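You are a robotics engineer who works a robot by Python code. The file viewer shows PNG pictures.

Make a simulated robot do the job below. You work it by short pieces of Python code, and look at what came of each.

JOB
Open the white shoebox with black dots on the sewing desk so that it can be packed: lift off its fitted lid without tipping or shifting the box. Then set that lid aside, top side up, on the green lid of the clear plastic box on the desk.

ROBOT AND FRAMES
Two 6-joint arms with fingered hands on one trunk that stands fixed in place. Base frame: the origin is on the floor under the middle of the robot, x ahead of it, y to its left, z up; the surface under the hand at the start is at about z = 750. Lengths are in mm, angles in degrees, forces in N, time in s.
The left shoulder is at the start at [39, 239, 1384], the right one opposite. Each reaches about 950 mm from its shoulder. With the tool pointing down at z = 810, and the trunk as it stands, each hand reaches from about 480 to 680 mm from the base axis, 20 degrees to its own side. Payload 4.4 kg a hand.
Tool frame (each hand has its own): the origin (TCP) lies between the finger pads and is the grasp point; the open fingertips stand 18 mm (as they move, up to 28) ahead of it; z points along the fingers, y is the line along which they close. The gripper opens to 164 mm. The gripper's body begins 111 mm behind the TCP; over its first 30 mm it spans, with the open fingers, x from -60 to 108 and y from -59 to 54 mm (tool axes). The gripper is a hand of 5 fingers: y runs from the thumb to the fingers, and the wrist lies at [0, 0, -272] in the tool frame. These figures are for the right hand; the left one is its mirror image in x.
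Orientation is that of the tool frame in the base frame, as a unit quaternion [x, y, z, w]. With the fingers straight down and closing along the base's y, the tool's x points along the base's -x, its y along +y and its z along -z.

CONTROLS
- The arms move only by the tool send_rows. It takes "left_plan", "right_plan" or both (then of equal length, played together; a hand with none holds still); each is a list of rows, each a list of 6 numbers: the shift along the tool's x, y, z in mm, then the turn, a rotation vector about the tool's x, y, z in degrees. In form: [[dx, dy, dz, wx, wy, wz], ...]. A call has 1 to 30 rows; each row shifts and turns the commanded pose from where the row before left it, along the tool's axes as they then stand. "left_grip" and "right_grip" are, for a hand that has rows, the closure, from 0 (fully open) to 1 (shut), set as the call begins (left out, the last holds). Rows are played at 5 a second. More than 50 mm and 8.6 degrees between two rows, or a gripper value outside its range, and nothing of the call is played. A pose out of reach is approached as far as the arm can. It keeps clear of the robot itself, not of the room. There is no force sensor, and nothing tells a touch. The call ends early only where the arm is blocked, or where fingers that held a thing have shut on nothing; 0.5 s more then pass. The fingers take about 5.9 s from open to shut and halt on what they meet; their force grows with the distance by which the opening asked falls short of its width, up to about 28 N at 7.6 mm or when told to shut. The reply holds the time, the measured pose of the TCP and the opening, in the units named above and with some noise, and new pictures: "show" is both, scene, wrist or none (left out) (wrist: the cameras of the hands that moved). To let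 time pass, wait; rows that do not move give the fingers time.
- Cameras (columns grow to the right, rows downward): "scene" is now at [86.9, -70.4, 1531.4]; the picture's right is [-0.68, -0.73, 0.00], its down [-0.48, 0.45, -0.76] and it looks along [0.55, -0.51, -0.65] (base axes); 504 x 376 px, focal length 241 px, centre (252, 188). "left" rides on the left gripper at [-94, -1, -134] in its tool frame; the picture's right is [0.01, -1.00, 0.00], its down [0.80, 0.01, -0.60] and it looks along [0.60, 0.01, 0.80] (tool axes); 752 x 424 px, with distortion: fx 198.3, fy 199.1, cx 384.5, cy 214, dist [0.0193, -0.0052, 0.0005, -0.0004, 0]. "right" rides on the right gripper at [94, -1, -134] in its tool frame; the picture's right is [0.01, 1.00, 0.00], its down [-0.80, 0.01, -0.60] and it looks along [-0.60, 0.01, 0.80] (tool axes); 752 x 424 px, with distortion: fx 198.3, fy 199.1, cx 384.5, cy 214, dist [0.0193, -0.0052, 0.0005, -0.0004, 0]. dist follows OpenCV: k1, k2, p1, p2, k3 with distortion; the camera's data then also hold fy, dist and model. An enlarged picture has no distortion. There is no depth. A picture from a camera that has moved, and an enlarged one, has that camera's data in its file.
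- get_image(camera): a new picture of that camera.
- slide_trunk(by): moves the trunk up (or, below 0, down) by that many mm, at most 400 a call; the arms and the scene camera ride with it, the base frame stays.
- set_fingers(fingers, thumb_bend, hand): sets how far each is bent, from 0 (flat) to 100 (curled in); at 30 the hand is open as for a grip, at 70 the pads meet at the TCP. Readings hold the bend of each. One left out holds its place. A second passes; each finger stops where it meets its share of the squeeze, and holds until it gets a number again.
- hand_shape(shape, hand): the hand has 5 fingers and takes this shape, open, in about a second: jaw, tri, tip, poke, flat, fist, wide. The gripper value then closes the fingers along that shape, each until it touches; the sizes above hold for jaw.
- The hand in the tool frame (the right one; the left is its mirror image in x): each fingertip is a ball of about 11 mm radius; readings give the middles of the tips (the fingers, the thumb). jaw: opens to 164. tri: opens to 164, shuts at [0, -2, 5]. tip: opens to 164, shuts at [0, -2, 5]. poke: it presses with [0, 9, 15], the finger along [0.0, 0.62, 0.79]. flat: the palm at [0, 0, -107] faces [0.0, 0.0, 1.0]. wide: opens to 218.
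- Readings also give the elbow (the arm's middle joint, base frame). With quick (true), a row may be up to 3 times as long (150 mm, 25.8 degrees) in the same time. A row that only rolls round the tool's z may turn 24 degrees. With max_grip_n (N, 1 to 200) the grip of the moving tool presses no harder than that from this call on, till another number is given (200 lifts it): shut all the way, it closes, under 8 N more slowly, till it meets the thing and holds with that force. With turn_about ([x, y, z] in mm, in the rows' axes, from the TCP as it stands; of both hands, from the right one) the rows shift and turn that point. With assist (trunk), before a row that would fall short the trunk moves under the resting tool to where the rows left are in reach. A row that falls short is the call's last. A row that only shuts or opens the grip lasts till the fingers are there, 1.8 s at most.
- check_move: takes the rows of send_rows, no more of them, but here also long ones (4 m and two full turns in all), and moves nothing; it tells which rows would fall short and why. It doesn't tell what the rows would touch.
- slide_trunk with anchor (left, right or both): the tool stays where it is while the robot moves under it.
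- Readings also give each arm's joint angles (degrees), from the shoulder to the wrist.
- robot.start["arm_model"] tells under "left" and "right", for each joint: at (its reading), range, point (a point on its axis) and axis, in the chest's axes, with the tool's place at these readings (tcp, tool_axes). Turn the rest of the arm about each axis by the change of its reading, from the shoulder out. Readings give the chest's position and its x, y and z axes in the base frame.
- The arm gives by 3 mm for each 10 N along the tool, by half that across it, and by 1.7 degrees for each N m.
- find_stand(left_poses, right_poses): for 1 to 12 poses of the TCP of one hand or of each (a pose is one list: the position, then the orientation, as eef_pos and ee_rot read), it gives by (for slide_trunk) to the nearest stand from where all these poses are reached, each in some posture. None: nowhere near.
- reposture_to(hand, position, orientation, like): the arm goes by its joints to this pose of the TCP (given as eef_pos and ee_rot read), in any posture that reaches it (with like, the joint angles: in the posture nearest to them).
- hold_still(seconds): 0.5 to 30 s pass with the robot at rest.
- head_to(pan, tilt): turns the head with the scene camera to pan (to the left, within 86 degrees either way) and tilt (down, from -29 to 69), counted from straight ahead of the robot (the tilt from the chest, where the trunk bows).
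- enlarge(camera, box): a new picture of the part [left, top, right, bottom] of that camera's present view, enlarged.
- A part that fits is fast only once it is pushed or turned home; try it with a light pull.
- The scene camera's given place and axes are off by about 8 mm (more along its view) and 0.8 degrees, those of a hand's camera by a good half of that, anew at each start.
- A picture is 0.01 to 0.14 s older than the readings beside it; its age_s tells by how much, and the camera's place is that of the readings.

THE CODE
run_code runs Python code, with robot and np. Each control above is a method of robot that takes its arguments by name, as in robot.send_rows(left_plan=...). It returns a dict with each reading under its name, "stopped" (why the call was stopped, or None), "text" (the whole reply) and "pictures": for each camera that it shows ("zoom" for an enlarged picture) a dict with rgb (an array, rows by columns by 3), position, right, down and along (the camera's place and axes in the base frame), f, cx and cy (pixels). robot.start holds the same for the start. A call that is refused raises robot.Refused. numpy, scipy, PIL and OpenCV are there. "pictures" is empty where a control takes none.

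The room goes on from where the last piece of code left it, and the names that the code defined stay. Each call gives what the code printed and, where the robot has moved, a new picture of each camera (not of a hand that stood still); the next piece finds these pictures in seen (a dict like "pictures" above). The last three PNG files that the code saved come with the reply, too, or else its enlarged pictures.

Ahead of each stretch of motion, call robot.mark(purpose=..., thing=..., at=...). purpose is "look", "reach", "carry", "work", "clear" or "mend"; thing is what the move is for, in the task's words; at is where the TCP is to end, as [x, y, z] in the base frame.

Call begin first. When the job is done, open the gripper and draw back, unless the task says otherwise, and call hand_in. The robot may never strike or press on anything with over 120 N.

Request:
begin()

```text
The code runs in /workdir/runs/start0.
clock: 0.0
left_eef_pos: [632.9, 83.7, 1040.1]
left_ee_rot: [0.0, 1.0, 0.001, -0.001]
left_gripper_width: 163.9
left_shape: jaw
left_bend: [30.0, 30.0]
left_fingertips: [[-43.0, 92.3, 5.8], [-14.5, 92.8, 6.0], [14.1, 93.1, 5.3], [43.1, 93.8, 5.5], [-0.8, -97.5, 2.4]]
left_joint angles: [56.6, -0.8, 0.0, 63.5, 7.7, -116.3, 108.6]
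left_elbow: [337.3, 180.3, 1197.6]
right_eef_pos: [230.6, -868.1, 1038.1]
right_ee_rot: [0.0, 1.0, 0.002, -0.001]
right_gripper_width: 163.9
right_shape: jaw
right_bend: [30.0, 30.0]
right_fingertips: [[42.4, 92.5, 7.6], [13.9, 92.8, 7.3], [-14.1, 92.7, 7.0], [-43.1, 93.7, 6.6], [-0.6, -95.3, 4.0]]
right_joint angles: [-5.9, 86.7, 0.0, 42.6, -87.8, 83.7, 40.5]
right_elbow: [37.2, -596.3, 1353.5]
trunk travel left (down, up): [-626.0, 116.0]
chest position: [8.3, -7.3, 1373.2]
chest axes: [[1.0, 0.0002, -0.008], [-0.0002, 1.0, 0.0048], [0.008, -0.0048, 1.0]]
head pan, tilt: [-42.9, 40.4]
at 0 s; pictures: scene, right, left
```

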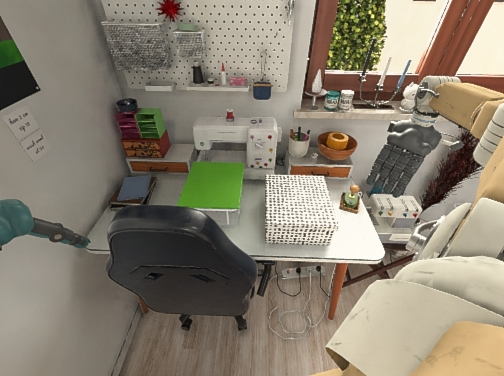

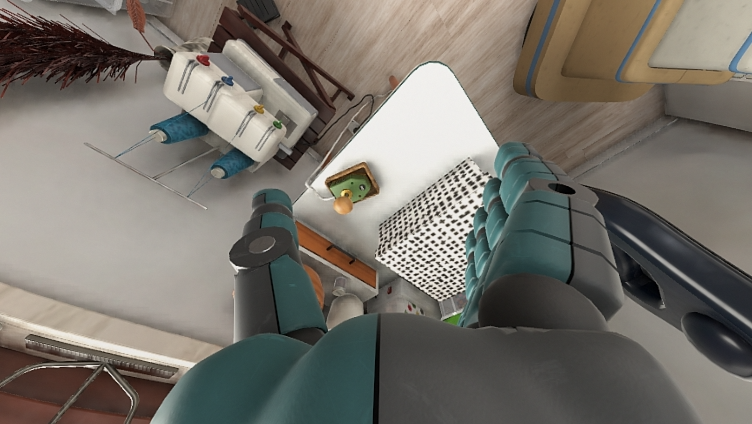

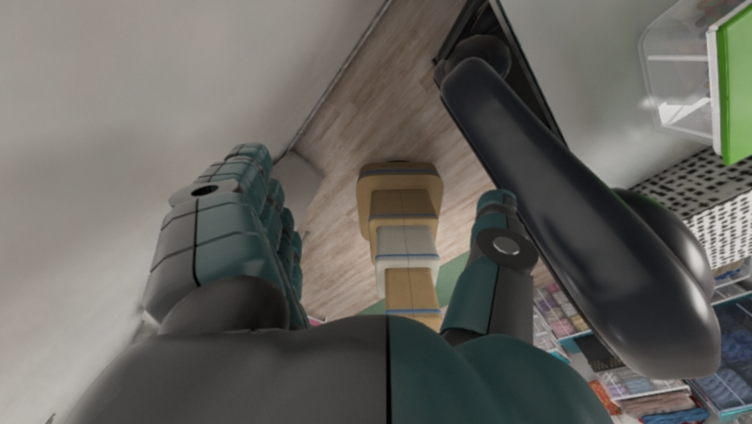

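```python
from PIL import Image
import json
s=robot.start
print({k:v for k,v in s.items() if k not in('pictures','text')})
for k,p in s['pictures'].items():
    print(k,{a:b for a,b in p.items() if a!='rgb'})
z1=robot.enlarge(camera='scene',box=[250,160,360,255])
z2=robot.enlarge(camera='scene',box=[160,150,270,240])
z3=robot.enlarge(camera='scene',box=[80,100,410,340])
for z in (z1,z2,z3):
    p=z['pictures']['zoom'];print(p['rgb'].shape,{a:b for a,b in p.items() if a!='rgb'})
```

```text
{'stopped': None, 'clock': 0.0, 'left_eef_pos': [632.9, 83.7, 1040.1], 'left_ee_rot': [0.0, 1.0, 0.001, -0.001], 'left_gripper_width': 163.9, 'left_shape': 'jaw', 'left_bend': [30.0, 30.0], 'left_fingertips': [[-43.0, 92.3, 5.8], [-14.5, 92.8, 6.0], [14.1, 93.1, 5.3], [43.1, 93.8, 5.5], [-0.8, -97.5, 2.4]], 'left_joint angles': [56.6, -0.8, 0.0, 63.5, 7.7, -116.3, 108.6], 'left_elbow': [337.3, 180.3, 1197.6], 'right_eef_pos': [230.6, -868.1, 1038.1], 'right_ee_rot': [0.0, 1.0, 0.002, -0.001], 'right_gripper_width': 163.9, 'right_shape': 'jaw', 'right_bend': [30.0, 30.0], 'right_fingertips': [[42.4, 92.5, 7.6], [13.9, 92.8, 7.3], [-14.1, 92.7, 7.0], [-43.1, 93.7, 6.6], [-0.6, -95.3, 4.0]], 'right_joint angles': [-5.9, 86.7, 0.0, 42.6, -87.8, 83.7, 40.5], 'right_elbow': [37.2, -596.3, 1353.5], 'trunk travel left (down, up)': [-626.0, 116.0], 'chest position': [8.3, -7.3, 1373.2], 'chest axes': [[1.0, 0.0002, -0.008], [-0.0002, 1.0, 0.0048], [0.008, -0.0048, 1.0]], 'head pan, tilt': [-42.9, 40.4], 'arm_model': {'left': {'at': [56.58, -0.8, 0.0, 63.53, 7.71, -116.3, 108.57], 'range': [[-66.0, 170.0], [-23.0, 147.0], [0.0, 0.0], [2.0, 144.0], [-164.0, 164.0], [-115.0, 115.0], [-172.0, 172.0]], 'point': [[12.8, 177.0, 0.3], [30.5, 246.2, 9.2], [115.1, 231.0, -53.1], [329.2, 188.1, -173.6],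 [431.9, 158.1, -153.2], [619.3, 95.7, -52.1], [620.0, 95.2, -107.1]], 'axis': [[0.0015, -0.9567, -0.2909], [0.5466, -0.2428, 0.8014], [0.0, 0.0, 0.0], [-0.2572, -0.9594, -0.1153], [-0.8445, 0.2812, -0.4558], [-0.3179, -0.9481, 0.0041], [-0.0122, 0.0084, 0.9999]], 'slides': [False, False, False, False, False, False, False], 'tcp': [622.6, 93.4, -324.0], 'tool_axes': [[-0.9999, -0.0006, -0.0122], [-0.0005, 1.0, -0.0084], [0.0122, -0.0084, -0.9999]]}, 'right': {'at': [-5.88, 86.67, 0.0, 42.57, -87.83, 83.71, 40.51], 'range': [[-66.0, 170.0], [-23.0, 147.0], [0.0, 0.0], [2.0, 144.0], [-164.0, 164.0], [-115.0, 115.0], [-172.0, 172.0]], 'point': [[12.8, -163.8, 1.9], [10.6, -235.8, 2.4], [6.9, -341.6, -3.1], [28.7, -589.6, -18.8], [73.0, -688.7, -28.3], [216.6, -856.4, -50.6], [217.1, -856.6, -105.6]], 'axis': [[-0.0016, -0.9539, 0.3001], [-0.9952, 0.0307, 0.0925], [0.0, 0.0, 0.0], [0.0907, -0.0547, 0.9944], [0.647, -0.7558, -0.1006], [0.76, 0.6499, 0.0046], [0.0094, -0.0039, -0.9999]], 'slides': [False, False, False, False, False, False, False], 'tcp': [219.1, -857.5, -322.6], 'tool_axes': [[-1.0, -0.0005, -0.0094], [-0.0005, 1.0, -0.0039], [0.0094, -0.0039, -0.9999]]}}}
scene {'position': array([  86.9,  -70.4, 1531.4]), 'right': array([-0.6805, -0.7328,  0.    ]), 'down': array([-0.4793,  0.4451, -0.7564]), 'along': array([ 0.5543, -0.5148, -0.6541]), 'f': 241.4, 'cx': 252.0, 'cy': 188.0, 'age_s': 0.019}
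right {'position': array([ 138.2, -868.1, 1173. ]), 'right': array([-0.0146,  0.9999,  0.0054]), 'down': array([0.8029, 0.0085, 0.5961]), 'along': array([ 0.596 ,  0.0131, -0.8029]), 'f': 198.3, 'cx': 384.5, 'cy': 214.0, 'fy': 199.1, 'dist': array([ 0.0193, -0.0052,  0.0005, -0.0004,  0.    ]), 'model': 'radial', 'age_s': 0.039}
left {'position': array([ 727.1,   81.9, 1173.5]), 'right': array([-0.0102, -0.9999, -0.001 ]), 'down': array([-0.7987,  0.0076,  0.6017]), 'along': array([-0.6017,  0.007 , -0.7988]), 'f': 198.3, 'cx': 384.5, 'cy': 214.0, 'fy': 199.1, 'dist': array([ 0.0193, -0.0052,  0.0005, -0.0004,  0.    ]), 'model': 'radial', 'age_s': 0.014}
(376, 504, 3) {'position': array([  86.9,  -70.4, 1531.4]), 'right': array([-0.6805, -0.7328,  0.    ]), 'down': array([-0.4793,  0.4451, -0.7564]), 'along': array([ 0.5543, -0.5148, -0.6541]), 'f': 955.5, 'cx': 42.2, 'cy': 110.8, 'age_s': 0.019}
(376, 504, 3) {'position': array([  86.9,  -70.4, 1531.4]), 'right': array([-0.6805, -0.7328,  0.    ]), 'down': array([-0.4793,  0.4451, -0.7564]), 'along': array([ 0.5543, -0.5148, -0.6541]), 'f': 1008.5, 'cx': 406.6, 'cy': 158.8, 'age_s': 0.019}
(376, 504, 3) {'position': array([  86.9,  -70.4, 1531.4]), 'right': array([-0.6805, -0.7328,  0.    ]), 'down': array([-0.4793,  0.4451, -0.7564]), 'along': array([ 0.5543, -0.5148, -0.6541]), 'f': 368.7, 'cx': 262.7, 'cy': 139.1, 'age_s': 0.019}
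at 0 s; pictures: 002_zoom.png, 003_zoom.png, 004_zoom.png
```

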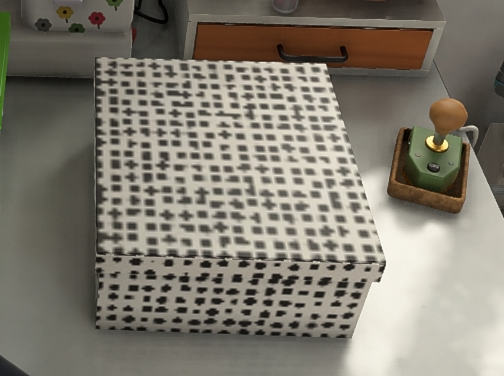

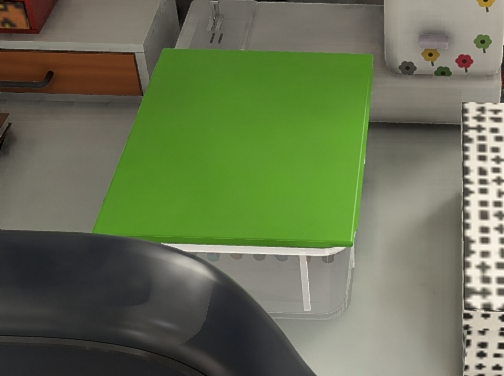

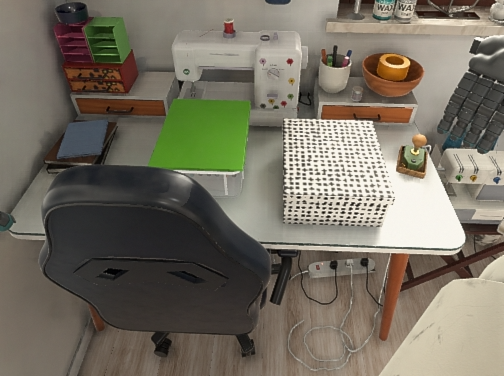

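```python
import cv2
np.set_printoptions(precision=1,suppress=True,linewidth=160)
def ray(p,u,v):
    if 'dist' in p and p['dist'] is not None:
        K=np.array([[p['f'],0,p['cx']],[0,p['fy'],p['cy']],[0,0,1]])
        x,y=cv2.undistortPoints(np.array([[[u,v]]],float),K,np.array(p['dist'])).ravel()
    else:
        x=(u-p['cx'])/p['f'];y=(v-p['cy'])/p.get('fy',p['f'])
    d=np.array(p['along'])+x*np.array(p['right'])+y*np.array(p['down'])
    return np.array(p['position'],float),d/np.linalg.norm(d)
def onz(p,u,v,z):
    o,d=ray(p,u,v);return o+d*(z-o[2])/d[2]
def proj(p,X):
    X=np.array(X,float)-p['position'];x=X@p['right']/(X@p['along']);y=X@p['down']/(X@p['along'])
    if 'dist' in p and p['dist'] is not None:
        k1,k2,p1,p2,k3=p['dist'];r2=x*x+y*y;k=1+k1*r2+k2*r2*r2
        x,y=x*k+2*p1*x*y+p2*(r2+2*x*x),y*k+p1*(r2+2*y*y)+2*p2*x*y
    return np.array([p['cx']+p['f']*x,p['cy']+p.get('fy',p['f'])*y])
def tri(*rs):
    A=np.zeros((3,3));b=np.zeros(3)
    for o,d in rs:
        M=np.eye(3)-np.outer(d,d);A+=M;b+=M@o
    X=np.linalg.solve(A,b)
    return X,[float(np.linalg.norm(np.cross(X-o,d))) for o,d in rs]
Z1=z1['pictures']['zoom'];Z2=z2['pictures']['zoom'];Z3=z3['pictures']['zoom']
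for uv in [(96,329),(351,337)]: print('bottom',onz(Z1,*uv,750))
for zt in (860,875,890,905):
    P=[onz(Z1,*uv,zt) for uv in [(96,256),(385,262),(326,63),(95,58)]]
    print(zt,P,[round(float(np.linalg.norm(P[i]-P[(i+1)%4]))) for i in range(4)])
r1=robot.enlarge(camera='right',box=[350,140,510,320])['pictures']['zoom']
r2=robot.enlarge(camera='scene',box=[300,205,350,250])['pictures']['zoom']
r3=robot.enlarge(camera='left',box=[600,0,752,300])['pictures']['zoom']
for p in (r1,r2,r3):print(p['rgb'].shape,{a:b for a,b in p.items() if a!='rgb'})
```

```text
bottom [ 471.1 -499.8  750. ]
bottom [ 294.1 -676.5  750. ]
860 [array([ 473.8, -496.8,  860. ]), array([ 290.2, -684.1,  860. ]), array([ 496.7, -892.6,  860. ]), array([ 682.5, -706.3,  860. ])] [262, 294, 263, 296]
875 [array([ 465.1, -487.3,  875. ]), array([ 285.7, -670.4,  875. ]), array([ 487.6, -874.3,  875. ]), array([ 669.2, -692.1,  875. ])] [256, 287, 257, 289]
890 [array([ 456.5, -477.8,  890. ]), array([ 281.1, -656.7,  890. ]), array([ 478.4, -855.9,  890. ]), array([ 655.9, -677.8,  890. ])] [251, 280, 251, 282]
905 [array([ 447.9, -468.2,  905. ]), array([ 276.6, -642.9,  905. ]), array([ 469.2, -837.5,  905. ]), array([ 642.6, -663.6,  905. ])] [245, 274, 246, 276]
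(421, 752, 3) {'position': array([ 138.2, -868.1, 1173. ]), 'right': array([-0.,  1.,  0.]), 'down': array([0.8, 0. , 0.6]), 'along': array([ 0.6,  0. , -0.8]), 'f': 467.4, 'cx': 269.6, 'cy': 173.2, 'age_s': 0.039}
(376, 504, 3) {'position': array([  86.9,  -70.4, 1531.4]), 'right': array([-0.7, -0.7,  0. ]), 'down': array([-0.5,  0.4, -0.8]), 'along': array([ 0.6, -0.5, -0.7]), 'f': 2017.1, 'cx': -358.0, 'cy': -142.0, 'age_s': 0.019}
(421, 752, 3) {'position': array([ 727.1,   81.9, 1173.5]), 'right': array([-0., -1., -0.]), 'down': array([-0.8,  0. ,  0.6]), 'along': array([-0.6,  0. , -0.8]), 'f': 272.3, 'cx': 191.9, 'cy': 303.5, 'age_s': 0.014}
at 0 s; pictures: 005_zoom.png, 006_zoom.png, 007_zoom.png
```

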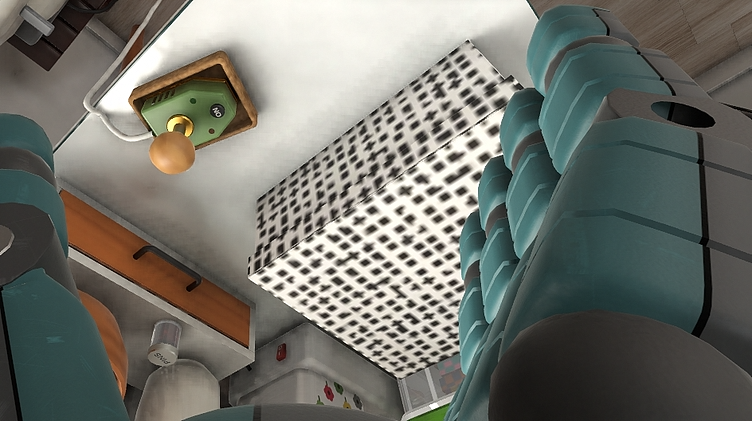

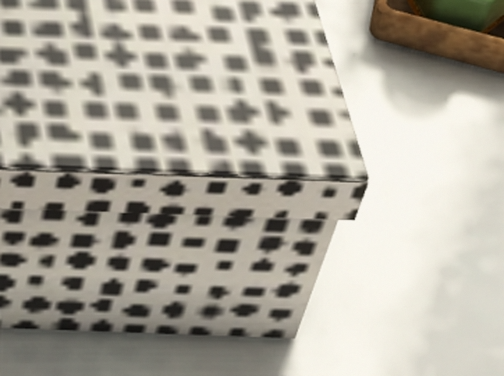

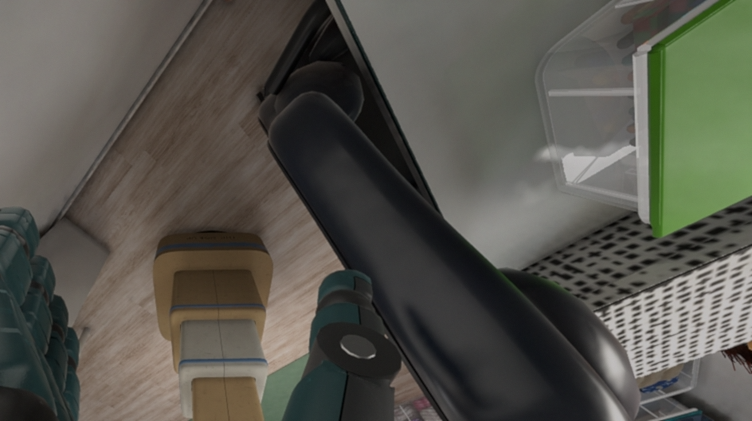

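```python
print('BR top',tri(ray(Z1,326,63),ray(r1,248,276)))
print('FR bottom',tri(ray(r2,296,337),ray(r1,469,40)))
print('BL top',tri(ray(Z1,95,58),ray(r1,398,378)))
print('FR skirt low',tri(ray(r2,354,219),ray(r1,512,76)))
print('green FR',tri(ray(Z2,352,243),ray(r3,660,237)))
def zoom(cam,box):
    return robot.enlarge(camera=cam,box=box)['pictures']['zoom']
a1=zoom('scene',[255,165,345,232])
a2=zoom('scene',[255,195,345,262])
a3=zoom('right',[440,145,520,200])
def save(p,name,k=2):
    im=Image.fromarray(p['rgb']);im.resize((im.width*k,im.height*k),Image.BICUBIC).save(name)
save(a1,'a1.png');save(a2,'a2.png');save(a3,'a3.png',1)
```

```text
BR top (array([ 491.3, -882.6,  867.3]), [0.9194961877922482, 0.9194961877925396])
FR bottom (array([ 294.4, -677.3,  749.5]), [1.2641180418251434, 1.2641180418250975])
BL top (array([ 678. , -701.6,  864.5]), [0.42488368001156046, 0.42488368001183124])
FR skirt low (array([ 288.1, -677.8,  840.9]), [1.447563502255284, 1.4475635022552464])
green FR (array([ 591.9, -471.4,  870.4]), [2.813367145004054, 2.8133671450040123])
at 0 s; pictures: a1.png, a2.png, a3.png
```

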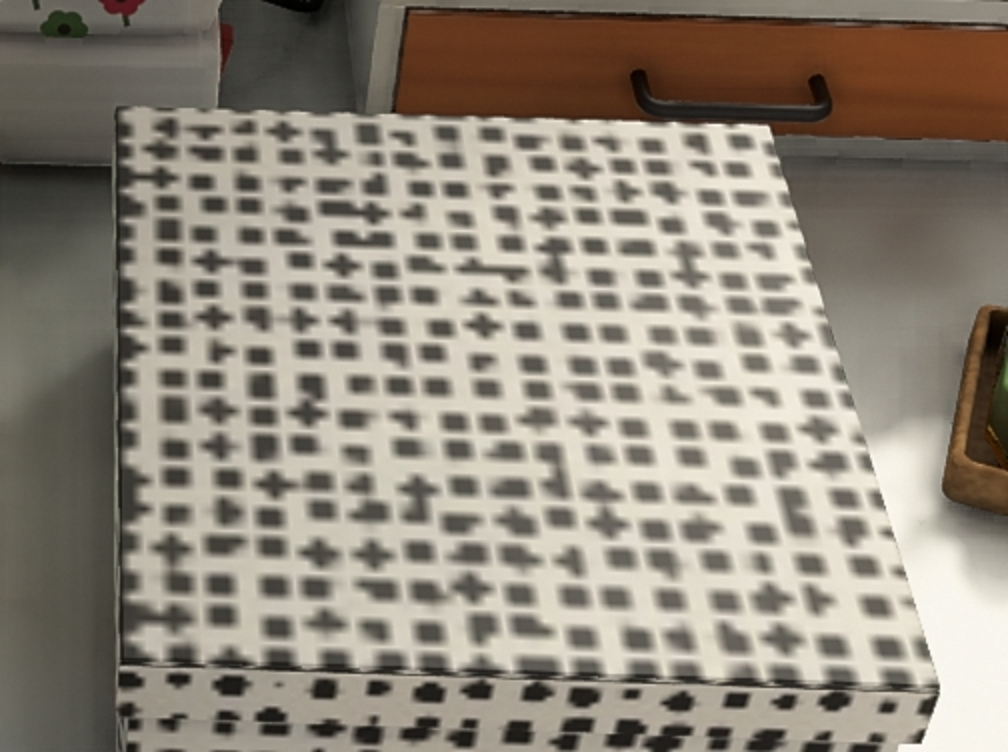

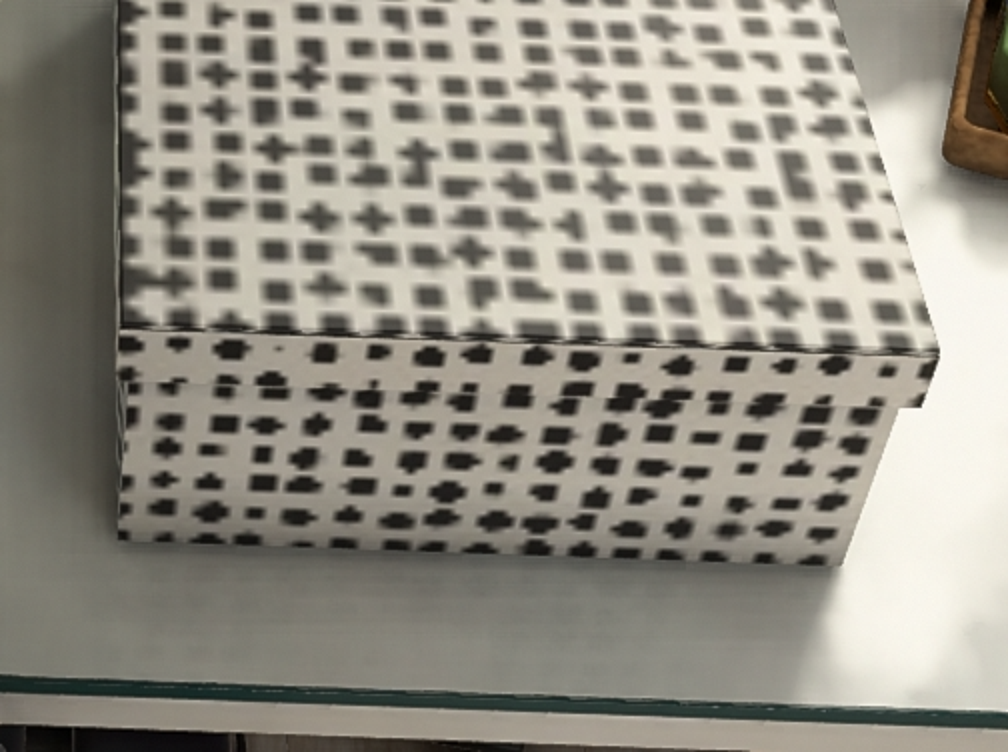

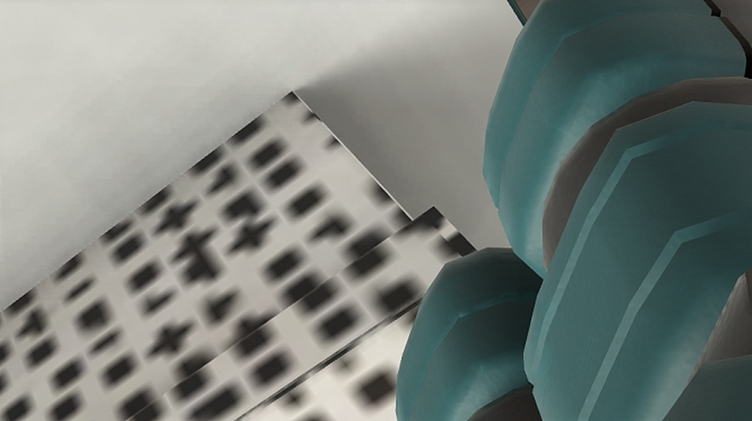

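```python
from scipy.optimize import least_squares
from scipy.spatial.transform import Rotation as Rot
def boxpt(q,su,sv,lev):
    cx,cy,yaw,W,L,zt,h,oh,zb=q
    v=np.array([np.cos(np.radians(yaw)),np.sin(np.radians(yaw)),0]);u=np.array([-v[1],v[0],0])
    o=oh if lev=='b' else 0
    z={'t':zt,'s':zt-h,'b':zb}[lev]
    return np.array([cx,cy,z])+su*(W/2-o)*u+sv*(L/2-o)*v
obs=[(a1,(119/2,107/2),1,1,'t'),(a1,(770/2,125/2),-1,1,'t'),(a1,(939/2,689/2),-1,-1,'t'),(a1,(120/2,665/2),1,-1,'t'),
(a2,(922/2,407/2),-1,-1,'s'),(a2,(842/2,566/2),-1,-1,'b'),(a2,(118/2,541/2),1,-1,'b'),
(a3,(294,90),-1,-1,'b'),(a3,(436,206),-1,-1,'s'),(r1,(248,276),-1,1,'t'),(r1,(398,378),1,1,'t'),(r1,(257,198),-1,1,'b'),(r1,(249,257),-1,1,'s')]
def res(q): return np.concatenate([(proj(p,boxpt(q,su,sv,l))-uv)/p['f']*np.linalg.norm(boxpt(q,su,sv,l)-p['position']) for p,uv,su,sv,l in obs])
f=least_squares(res,[482,-688,-45,260,290,866,27,5,750]);Q=f.x;print(Q,f.fun)
for su,sv in[(1,-1),(-1,-1),(-1,1),(1,1)]:print(boxpt(Q,su,sv,'t'))
for zt in (865,875):
    P=[onz(Z2,*uv,zt) for uv in [(93,232),(352,241),(373,54),(163,48)]]
    print(zt,P,[round(float(np.linalg.norm(P[i]-P[(i+1)%4]))) for i in range(4)],np.mean(P,0))
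b1=zoom('scene',[170,155,260,230]);b2=zoom('scene',[90,190,280,330]);b3=zoom('left',[420,20,752,400])
save(b1,'b1.png');save(b2,'b2.png');save(b3,'b3.png')
```

```text
[ 481.7 -689.2  -45.3  259.2  289.7  866.1   25.5    4.9  747.1] [ 0.1  1.2  0.   0.7 -0.8  0.  -0.  -0.7 -1.4 -0.9 -1.1 -0.5  1.2 -0.4 -0.1 -1.4  0.9 -1.2 -0.9  0.1  1.5  0.8 -0.9  0.4 -1.1 -0.2]
[ 471.9 -495.1  866.1]
[ 287.7 -677.5  866.1]
[ 491.5 -883.3  866.1]
[ 675.7 -700.9  866.1]
865 [array([ 774.1, -309.7,  865. ]), array([ 600.9, -479. ,  865. ]), array([ 812.7, -691.8,  865. ]), array([ 987.1, -521.7,  865. ])] [242, 300, 244, 301] [ 793.7 -500.6  865. ]
875 [array([ 763.8, -306.1,  875. ]), array([ 593.2, -472.9,  875. ]), array([ 801.8, -682.5,  875. ]), array([ 973.6, -514.9,  875. ])] [239, 296, 240, 296] [ 783.1 -494.1  875. ]
at 0 s; pictures: b1.png, b2.png, b3.png
```

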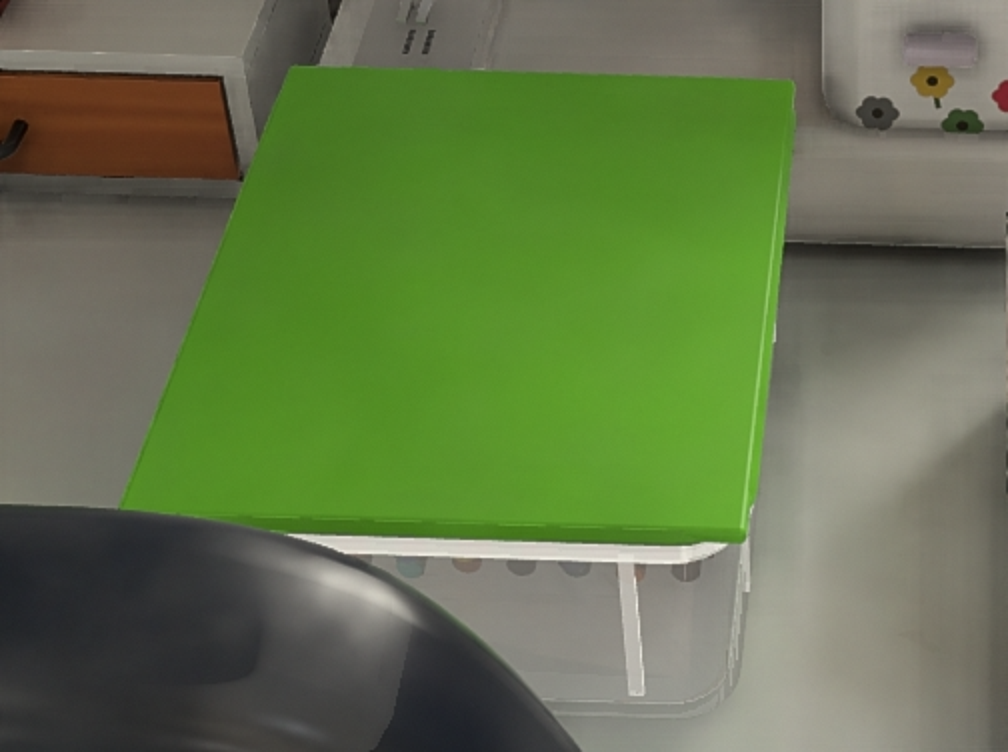

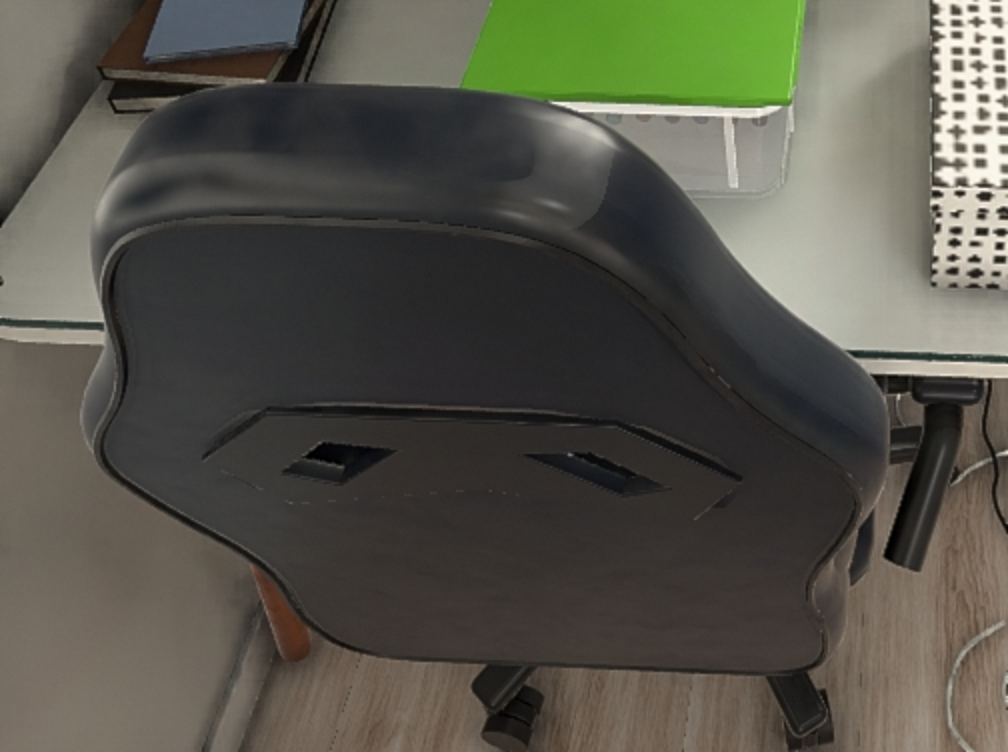

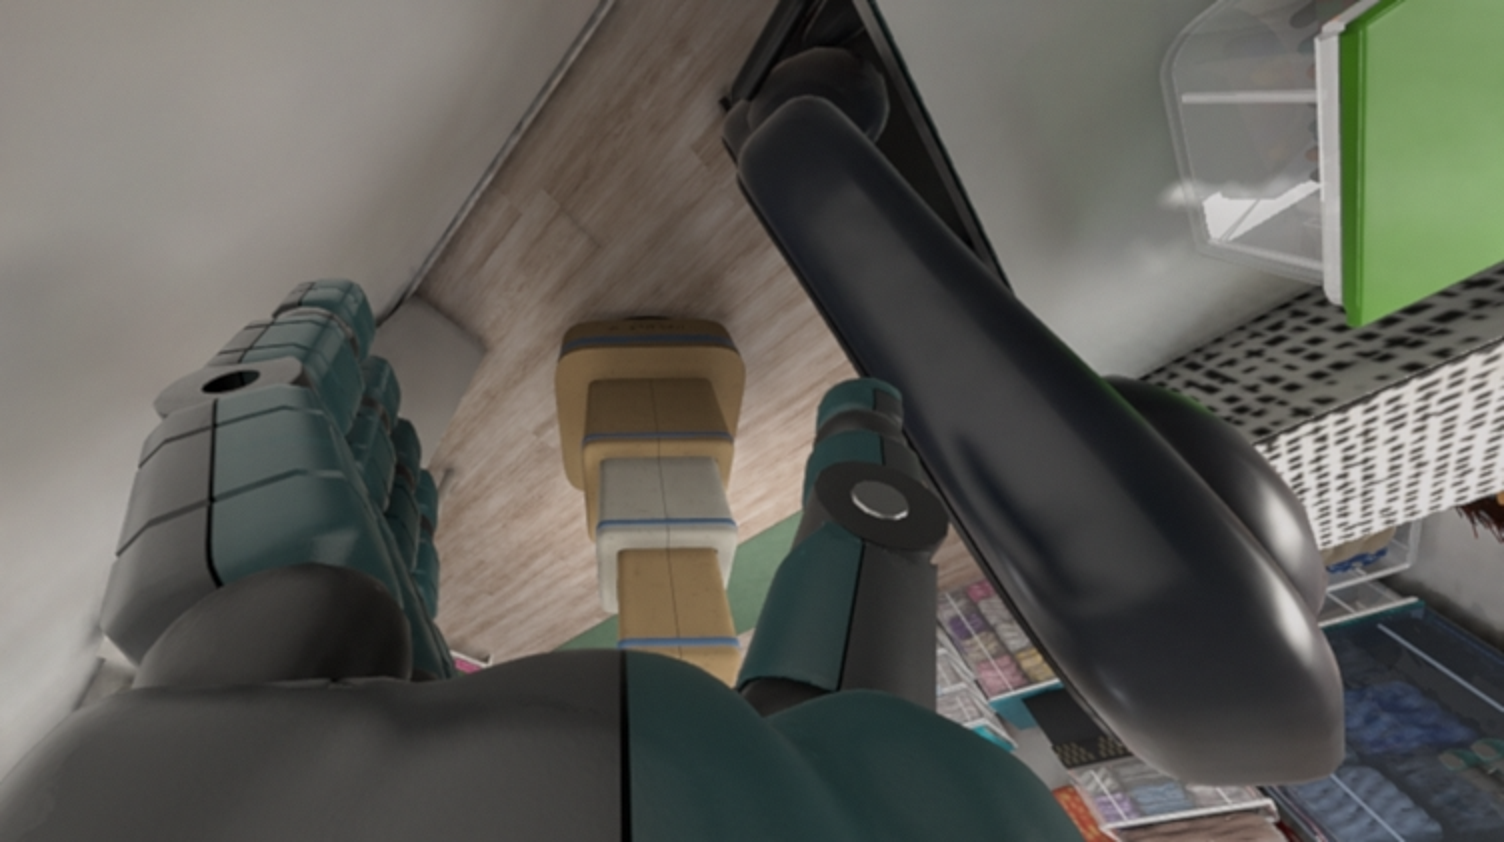

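```python
c1=zoom('scene',[340,60,504,210]);c2=zoom('right',[560,150,752,400]);c3=zoom('scene',[0,170,120,270])
save(c1,'c1.png');save(c2,'c2.png');save(c3,'c3.png')
```

```text
at 0 s; pictures: c1.png, c2.png, c3.png
```

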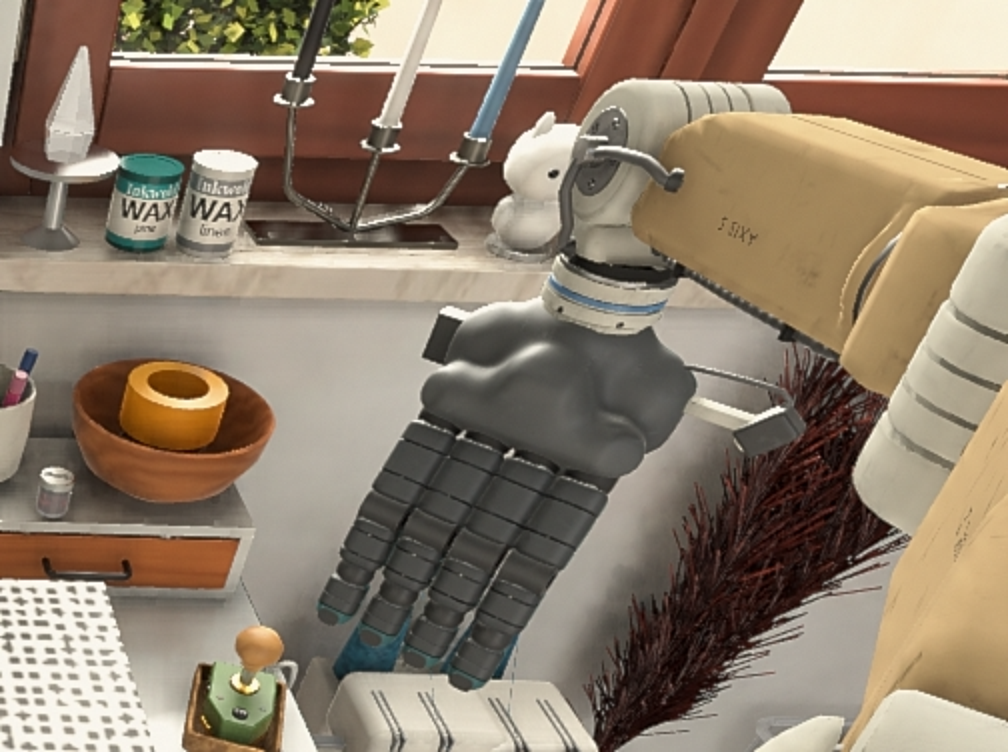

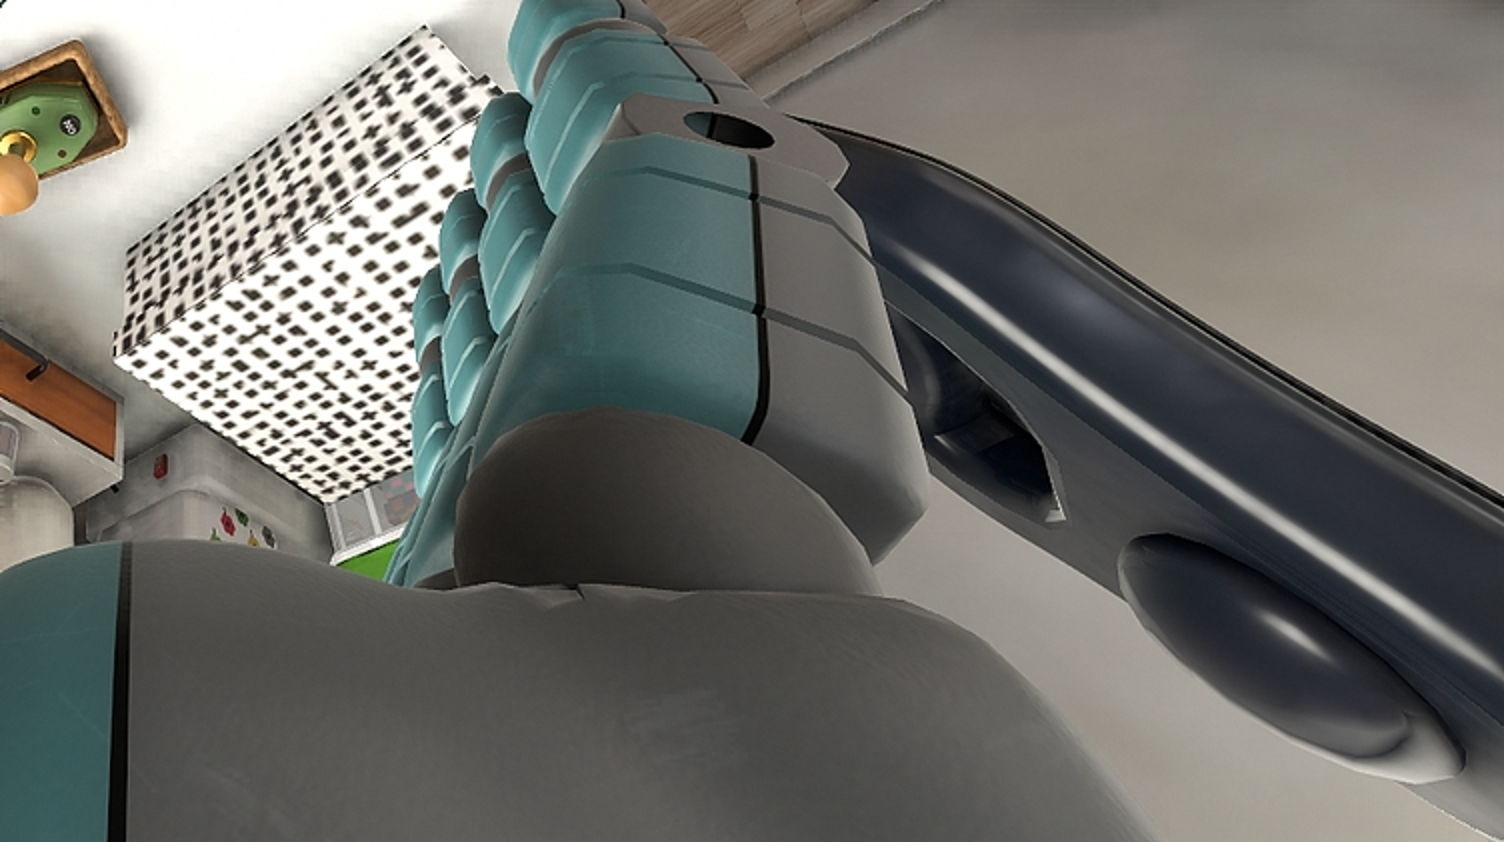

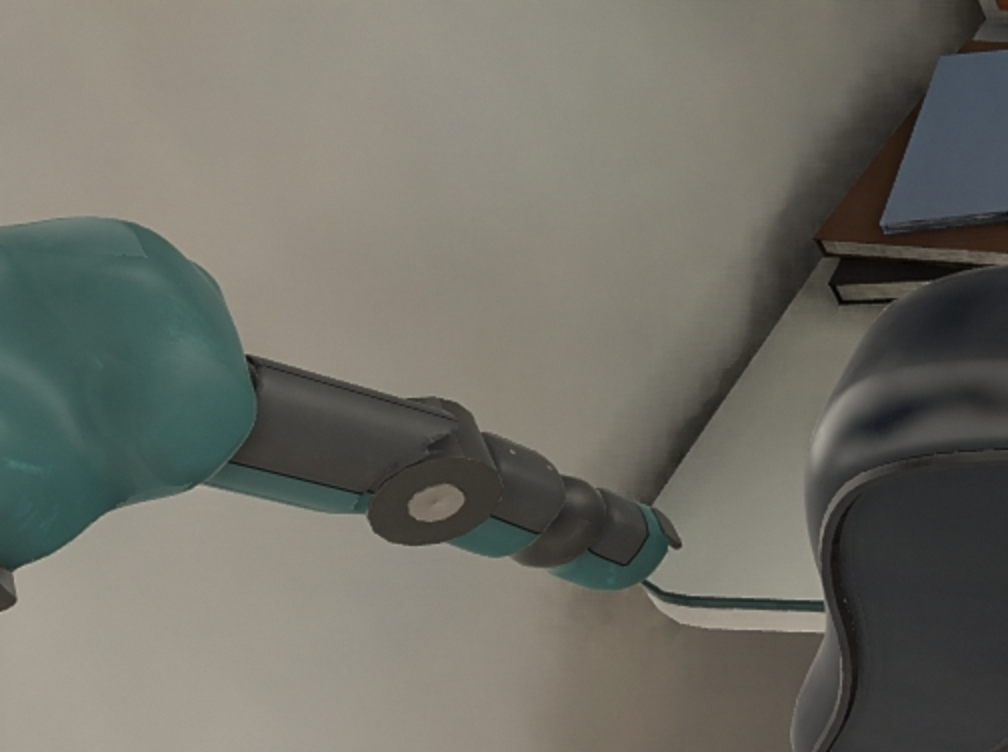

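```python
O=np.array([Q[0],Q[1],0]);yaw=np.radians(Q[2])
V=np.array([np.cos(yaw),np.sin(yaw),0]);U=np.array([-V[1],V[0],0]);ZZ=np.array([0,0,1.])
def B(u,v,z):return O+u*U+v*V+z*ZZ
def D(X):X=np.array(X,float)-O;return np.stack([X@U,X@V,X@ZZ],-1)
def projn(p,X):
    X=X-p['position'];w=X@p['along'];return np.stack([p['cx']+p['f']*(X@p['right'])/w,p['cy']+p['f']*(X@p['down'])/w],-1),w
def inside(p,poly,X,k=2):
    h,w=p['rgb'].shape[:2];m=np.zeros((h*k,w*k),np.uint8);cv2.fillPoly(m,[np.array(poly,np.int32)],1)
    uv,d=projn(p,X);uv=(uv*k).astype(int)
    ok=(uv[:,0]>=0)&(uv[:,0]<w*k)&(uv[:,1]>=0)&(uv[:,1]<h*k)&(d>0)
    r=np.ones(len(X),bool);r[ok]=m[uv[ok,1],uv[ok,0]]>0
    return r,ok
g=np.stack(np.meshgrid(np.arange(0,800,8),np.arange(-560,-150,8),np.arange(700,1250,8),indexing='ij'),-1).reshape(-1,3).astype(float)
X=O+g[:,:1]*U+g[:,1:2]*V+g[:,2:]*ZZ
i1,o1=inside(b2,[(90,230),(110,170),(150,110),(200,88),(280,82),(460,88),(560,103),(630,138),(700,210),(760,285),(850,350),(885,400),(888,470),(850,570),(845,650),(810,675),(360,655),(280,590),(90,470),(80,410),(103,340)],X)
i2,o2=inside(b3,[(722,130),(760,80),(800,48),(860,55),(890,100),(880,145),(1020,300),(1100,378),(1190,395),(1280,470),(1325,560),(1320,620),(1343,690),(1343,765),(1290,785),(1170,780),(1080,700),(960,540),(850,370),(740,185)],X)
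i3,o3=inside(c2,[(520,0),(640,0),(770,108),(930,150),(1080,230),(1504,495),(1504,842),(1450,785),(1380,780),(1200,690),(1120,595),(930,475),(920,530),(880,595),(1020,660),(1160,842),(0,842),(0,570),(390,580),(420,290)],X)
chair=g[i1&o1&i2&o2&i3]
for z in range(780,1200,32):
    c=chair[np.abs(chair[:,2]-z)<=4]
    if len(c):print(z,'u',c[:,0].min(),c[:,0].max(),'v',c[:,1].min(),c[:,1].max())
def view(a,b,ra,rb,cc,rc):
    im=np.full((int(rb[1]-rb[0]),int(ra[1]-ra[0]),3),255,np.uint8)
    for pt in chair[np.argsort(chair[:,cc])]:
        x=int(ra[1]-pt[a]);y=int(rb[1]-pt[b]);t=(pt[cc]-rc[0])/(rc[1]-rc[0])
        col=cv2.applyColorMap(np.array([[np.clip(t*255,0,255)]],np.uint8),cv2.COLORMAP_JET)[0,0][::-1]
        cv2.rectangle(im,(x-4,y-4),(x+4,y+4),tuple(int(v) for v in col),-1)
    return im
im=view(0,1,(-300,800),(-700,300),2,(700,1150))
def P2(u,v):return (int(800-u),int(300-v))
cv2.rectangle(im,P2(130,145),P2(-130,-145),(0,0,0),2)
G=np.array([D(onz(b1,u/2,v/2,872)) for u,v in[(120,508),(746,528),(795,80),(290,66)]]);print(G)
cv2.polylines(im,[np.array([P2(*p[:2]) for p in G])],True,(0,160,0),2)
for u in range(-300,800,100):cv2.putText(im,str(u),P2(u,280),0,.5,(0,0,0))
for v in range(-700,300,100):cv2.putText(im,str(v),P2(790,v),0,.5,(0,0,0))
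cv2.circle(im,P2(*D([19,-243,0])[:2]),10,(0,0,0),2)
Image.fromarray(im).save('map.png')
print('desk edge',D(onz(a2,0,676/2,749)),D(onz(a2,500,708/2,749)))
print('machine base',D(onz(b1,800/2,243/2,749)),'drawer',D(onz(a1,700/2,152/2,749)))
```

```text
780 u 160.0 648.0 v -368.0 -192.0
812 u 160.0 656.0 v -368.0 -200.0
844 u 160.0 640.0 v -368.0 -200.0
876 u 160.0 624.0 v -368.0 -200.0
908 u 168.0 608.0 v -376.0 -200.0
940 u 176.0 592.0 v -376.0 -224.0
972 u 192.0 584.0 v -376.0 -232.0
1004 u 168.0 568.0 v -384.0 -240.0
1036 u 192.0 544.0 v -376.0 -256.0
1068 u 224.0 528.0 v -376.0 -280.0
1100 u 264.0 496.0 v -376.0 -312.0
1132 u 456.0 472.0 v -360.0 -336.0
[[472.1 -71.6 872. ]
 [231.1 -72.3 872. ]
 [232.2 224.2 872. ]
 [473.6 225.6 872. ]]
desk edge [ 165.4 -198.1  749. ] [-165.9 -196.4  749. ]
machine base [234.3 254.1 749. ] drawer [-143.8  276.2  749. ]
at 0 s; pictures: map.png
```

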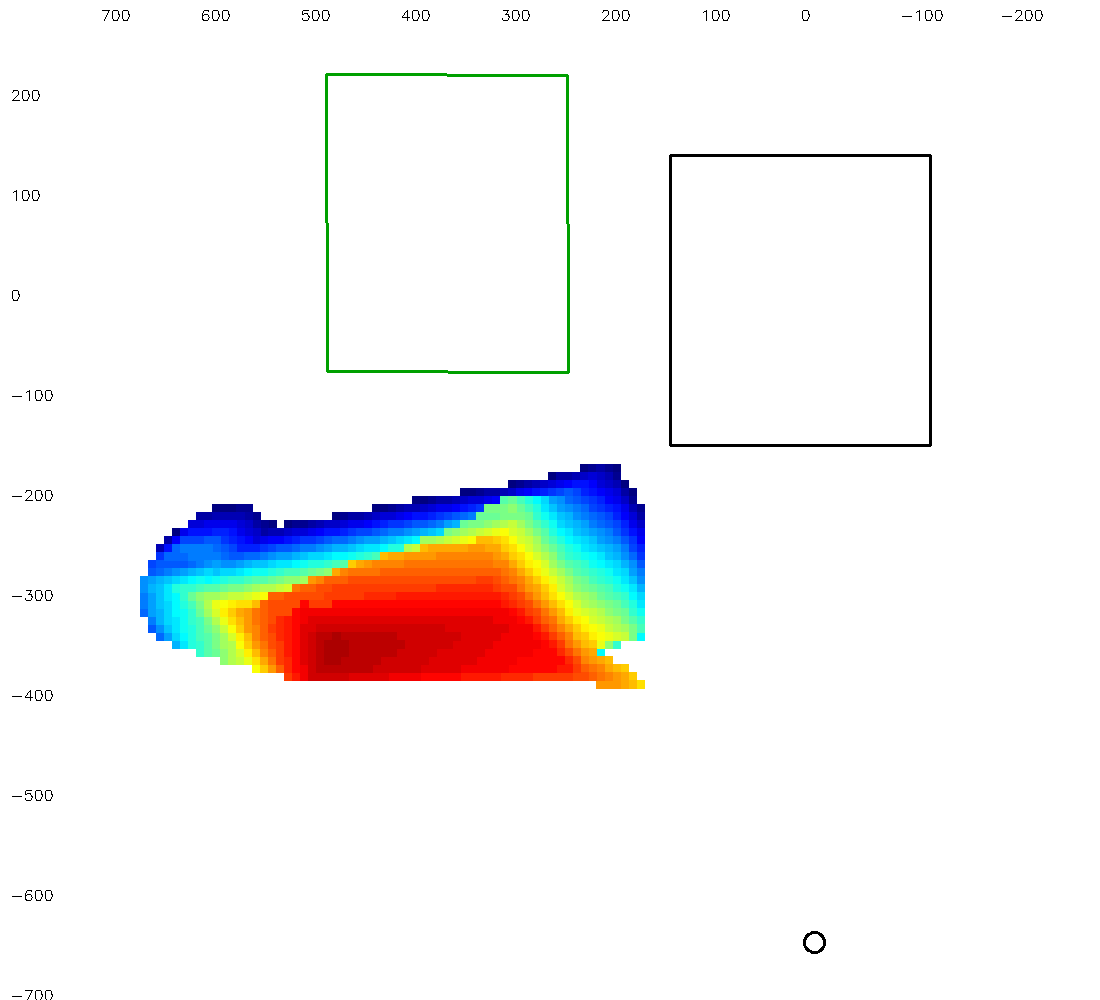

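```python
def pose(r,h='right'):return np.array(r[h+'_eef_pos'],float),Rot.from_quat(r[h+'_ee_rot']).as_matrix()
def rect(p,P0,ex,ey,rx,ry,k=4):
    xs=np.arange(rx[0],rx[1],1/k);ys=np.arange(ry[0],ry[1],1/k)
    Xg=P0+xs[None,:,None]*ex+ys[:,None,None]*ey
    uv,_=projn(p,Xg.reshape(-1,3));uv=uv.reshape(len(ys),len(xs),2).astype(np.float32)
    im=cv2.remap(p['rgb'],uv[...,0]-.5,uv[...,1]-.5,cv2.INTER_CUBIC).copy()
    for x in range(int(np.ceil(rx[0]/20))*20,int(rx[1]),20):
        cv2.line(im,(int((x-rx[0])*k),0),(int((x-rx[0])*k),len(ys)),(255,255,0),1);cv2.putText(im,str(x),(int((x-rx[0])*k)+2,12),0,.45,(255,0,0))
    for y in range(int(np.ceil(ry[0]/20))*20,int(ry[1]),20):
        cv2.line(im,(0,int((y-ry[0])*k)),(len(xs),int((y-ry[0])*k)),(255,255,0),1);cv2.putText(im,str(y),(2,int((y-ry[0])*k)-2),0,.45,(255,0,0))
    return im
pl,Rl=pose(s,'left');pr,Rr=pose(s)
d1=zoom('right',[200,120,640,400])
Image.fromarray(rect(c3,pl,Rl[:,1],Rl[:,2],(-140,40),(-150,40))).save('t1.png')
Image.fromarray(rect(d1,pr,Rr[:,1],Rr[:,2],(-140,40),(-150,40))).save('t2.png')
Image.fromarray(rect(d1,pr+43*Rr[:,0],Rr[:,1],Rr[:,2],(-40,140),(-150,40))).save('t3.png')
```

```text
at 0 s; pictures: t1.png, t2.png, t3.png
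```

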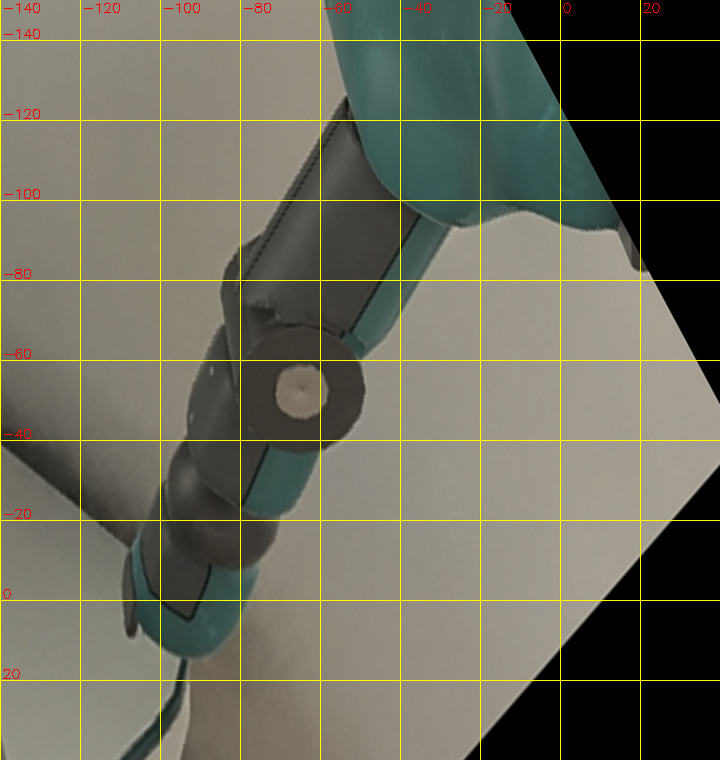

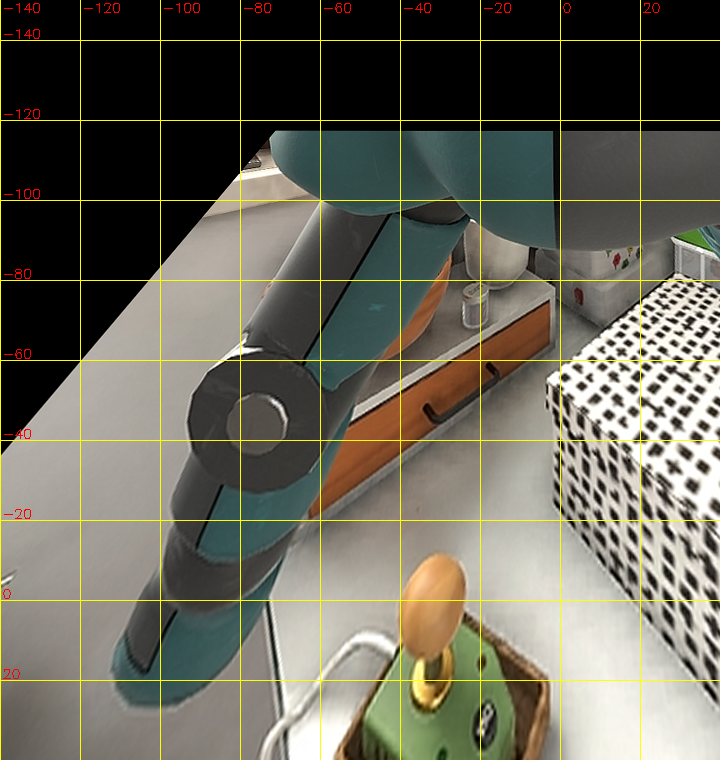

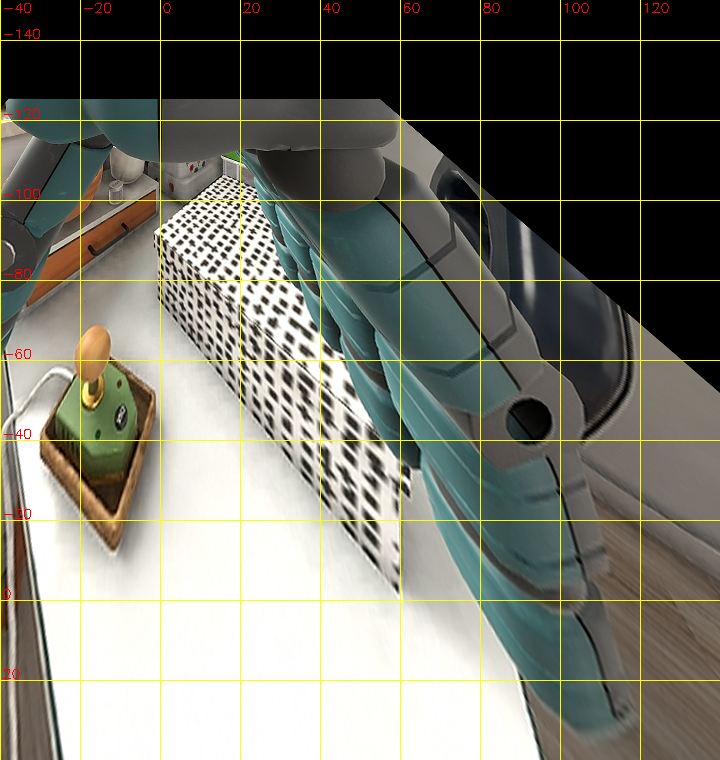

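```python
AM=s['arm_model']['right'];q0=np.array(AM['at']);RNG=np.array(AM['range'])
CH=np.array(s['chest position']);CA=np.array(s['chest axes']).T
def fk(q,dz=0,ch=None,ca=None):
    ch=CH+[0,0,dz] if ch is None else ch;ca=CA if ca is None else ca
    R=np.eye(3);t=np.zeros(3);pts=[]
    for i in range(7):
        p=np.array(AM['point'][i]);pts.append(R@p+t)
        if i==2:continue
        a=np.array(AM['axis'][i]);a=a/np.linalg.norm(a)
        Ri=Rot.from_rotvec(a*np.radians(q[i]-q0[i])).as_matrix()
        t=R@(p-Ri@p)+t;R=R@Ri
    return ch+ca@(R@np.array(AM['tcp'])+t),ca@R@np.array(AM['tool_axes']).T,ch+np.array(pts)@ca.T
print(fk(q0)[0],fk(q0)[2][3],s['right_eef_pos'],s['right_elbow'])
IDX=[0,1,3,4,5,6]
def ik(p,R,qi,dz=0):
    def f(x):
        q=np.zeros(7);q[IDX]=x;pp,RR,_=fk(q,dz)
        return np.r_[pp-p,300*Rot.from_matrix(RR@R.T).as_rotvec()]
    x0=np.clip(np.array(qi)[IDX],RNG[IDX,0]+.1,RNG[IDX,1]-.1)
    r=least_squares(f,x0,bounds=(RNG[IDX,0],RNG[IDX,1]),max_nfev=60)
    q=np.zeros(7);q[IDX]=r.x;return q,np.linalg.norm(r.fun)
def Rtool(phi,p,up=False):
    a=np.radians(phi);b=np.radians(p);f=V*np.cos(a)+U*np.sin(a)
    z=f*np.cos(b)-ZZ*np.sin(b);y=-f*np.sin(b)-ZZ*np.cos(b)
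    if up:y=-y
    return np.stack([np.cross(y,z),y,z],1)
def allik(p,R,dz=0):
    out=[]
    for j5 in(-90,90):
      for j6 in(-60,60):
        for j7 in(-90,90):
            q,e=ik(p,R,[30,40,0,60,j5,j6,j7],dz)
            if e<1 and not any(np.abs(q-o).max()<2 for o in out):out.append(q)
    return out
for dz in(0,-200):
    for name,pp,R in[('pick',B(0,-145,875),Rtool(0,30)),('mid',B(110,-80,950),Rtool(30,30)),('place',B(212,5,910),Rtool(62,30))]:
        for q in allik(pp,R,dz):print(dz,name,q,D(fk(q,dz)[2][3]),D(fk(q,dz)[2][5]))
```

```text
[ 225.  -863.2 1044.7] [  37.  -596.8 1351.3] [230.6, -868.1, 1038.1] [37.2, -596.3, 1353.5]
0 pick [ -24.7   29.5    0.   107.4  -28.6  -48.4 -106.4] [-221.1 -610.7 1086.5] [   0.  -380.6 1011. ]
0 pick [-24.7  29.5   0.  107.4 151.4  48.4  73.6] [-221.1 -610.6 1086.6] [   0.1 -380.6 1011. ]
0 mid [ -17.3   48.2    0.   105.1    8.7  -31.  -135.2] [-245.5 -502.4 1143.8] [  -7.8 -284.1 1086. ]
0 place [ 11.9  44.6   0.   57.6 -79.   37.8 -69.4] [-114.8 -398.  1135.1] [   4.  -105.6 1046. ]
0 place [ 11.9  44.6   0.   57.6 101.  -37.8 110.6] [-114.8 -398.  1135.1] [   4.  -105.7 1046. ]
-200 pick [-30.4  74.    0.  135.3  -1.5 -76.  -84.8] [-308.  -460.2 1090.2] [   0.  -380.6 1011. ]
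-200 place [  7.8  65.4   0.   83.4 -86.9  39.7 -32.9] [-192.  -368.2 1033.2] [   4.  -105.6 1046. ]
-200 place [  7.8  65.4   0.   83.5  93.1 -39.7 147.1] [-192.  -368.2 1033.2] [   4.  -105.7 1045.9]
at 0 s; pictures: none, as the robot has not moved
```

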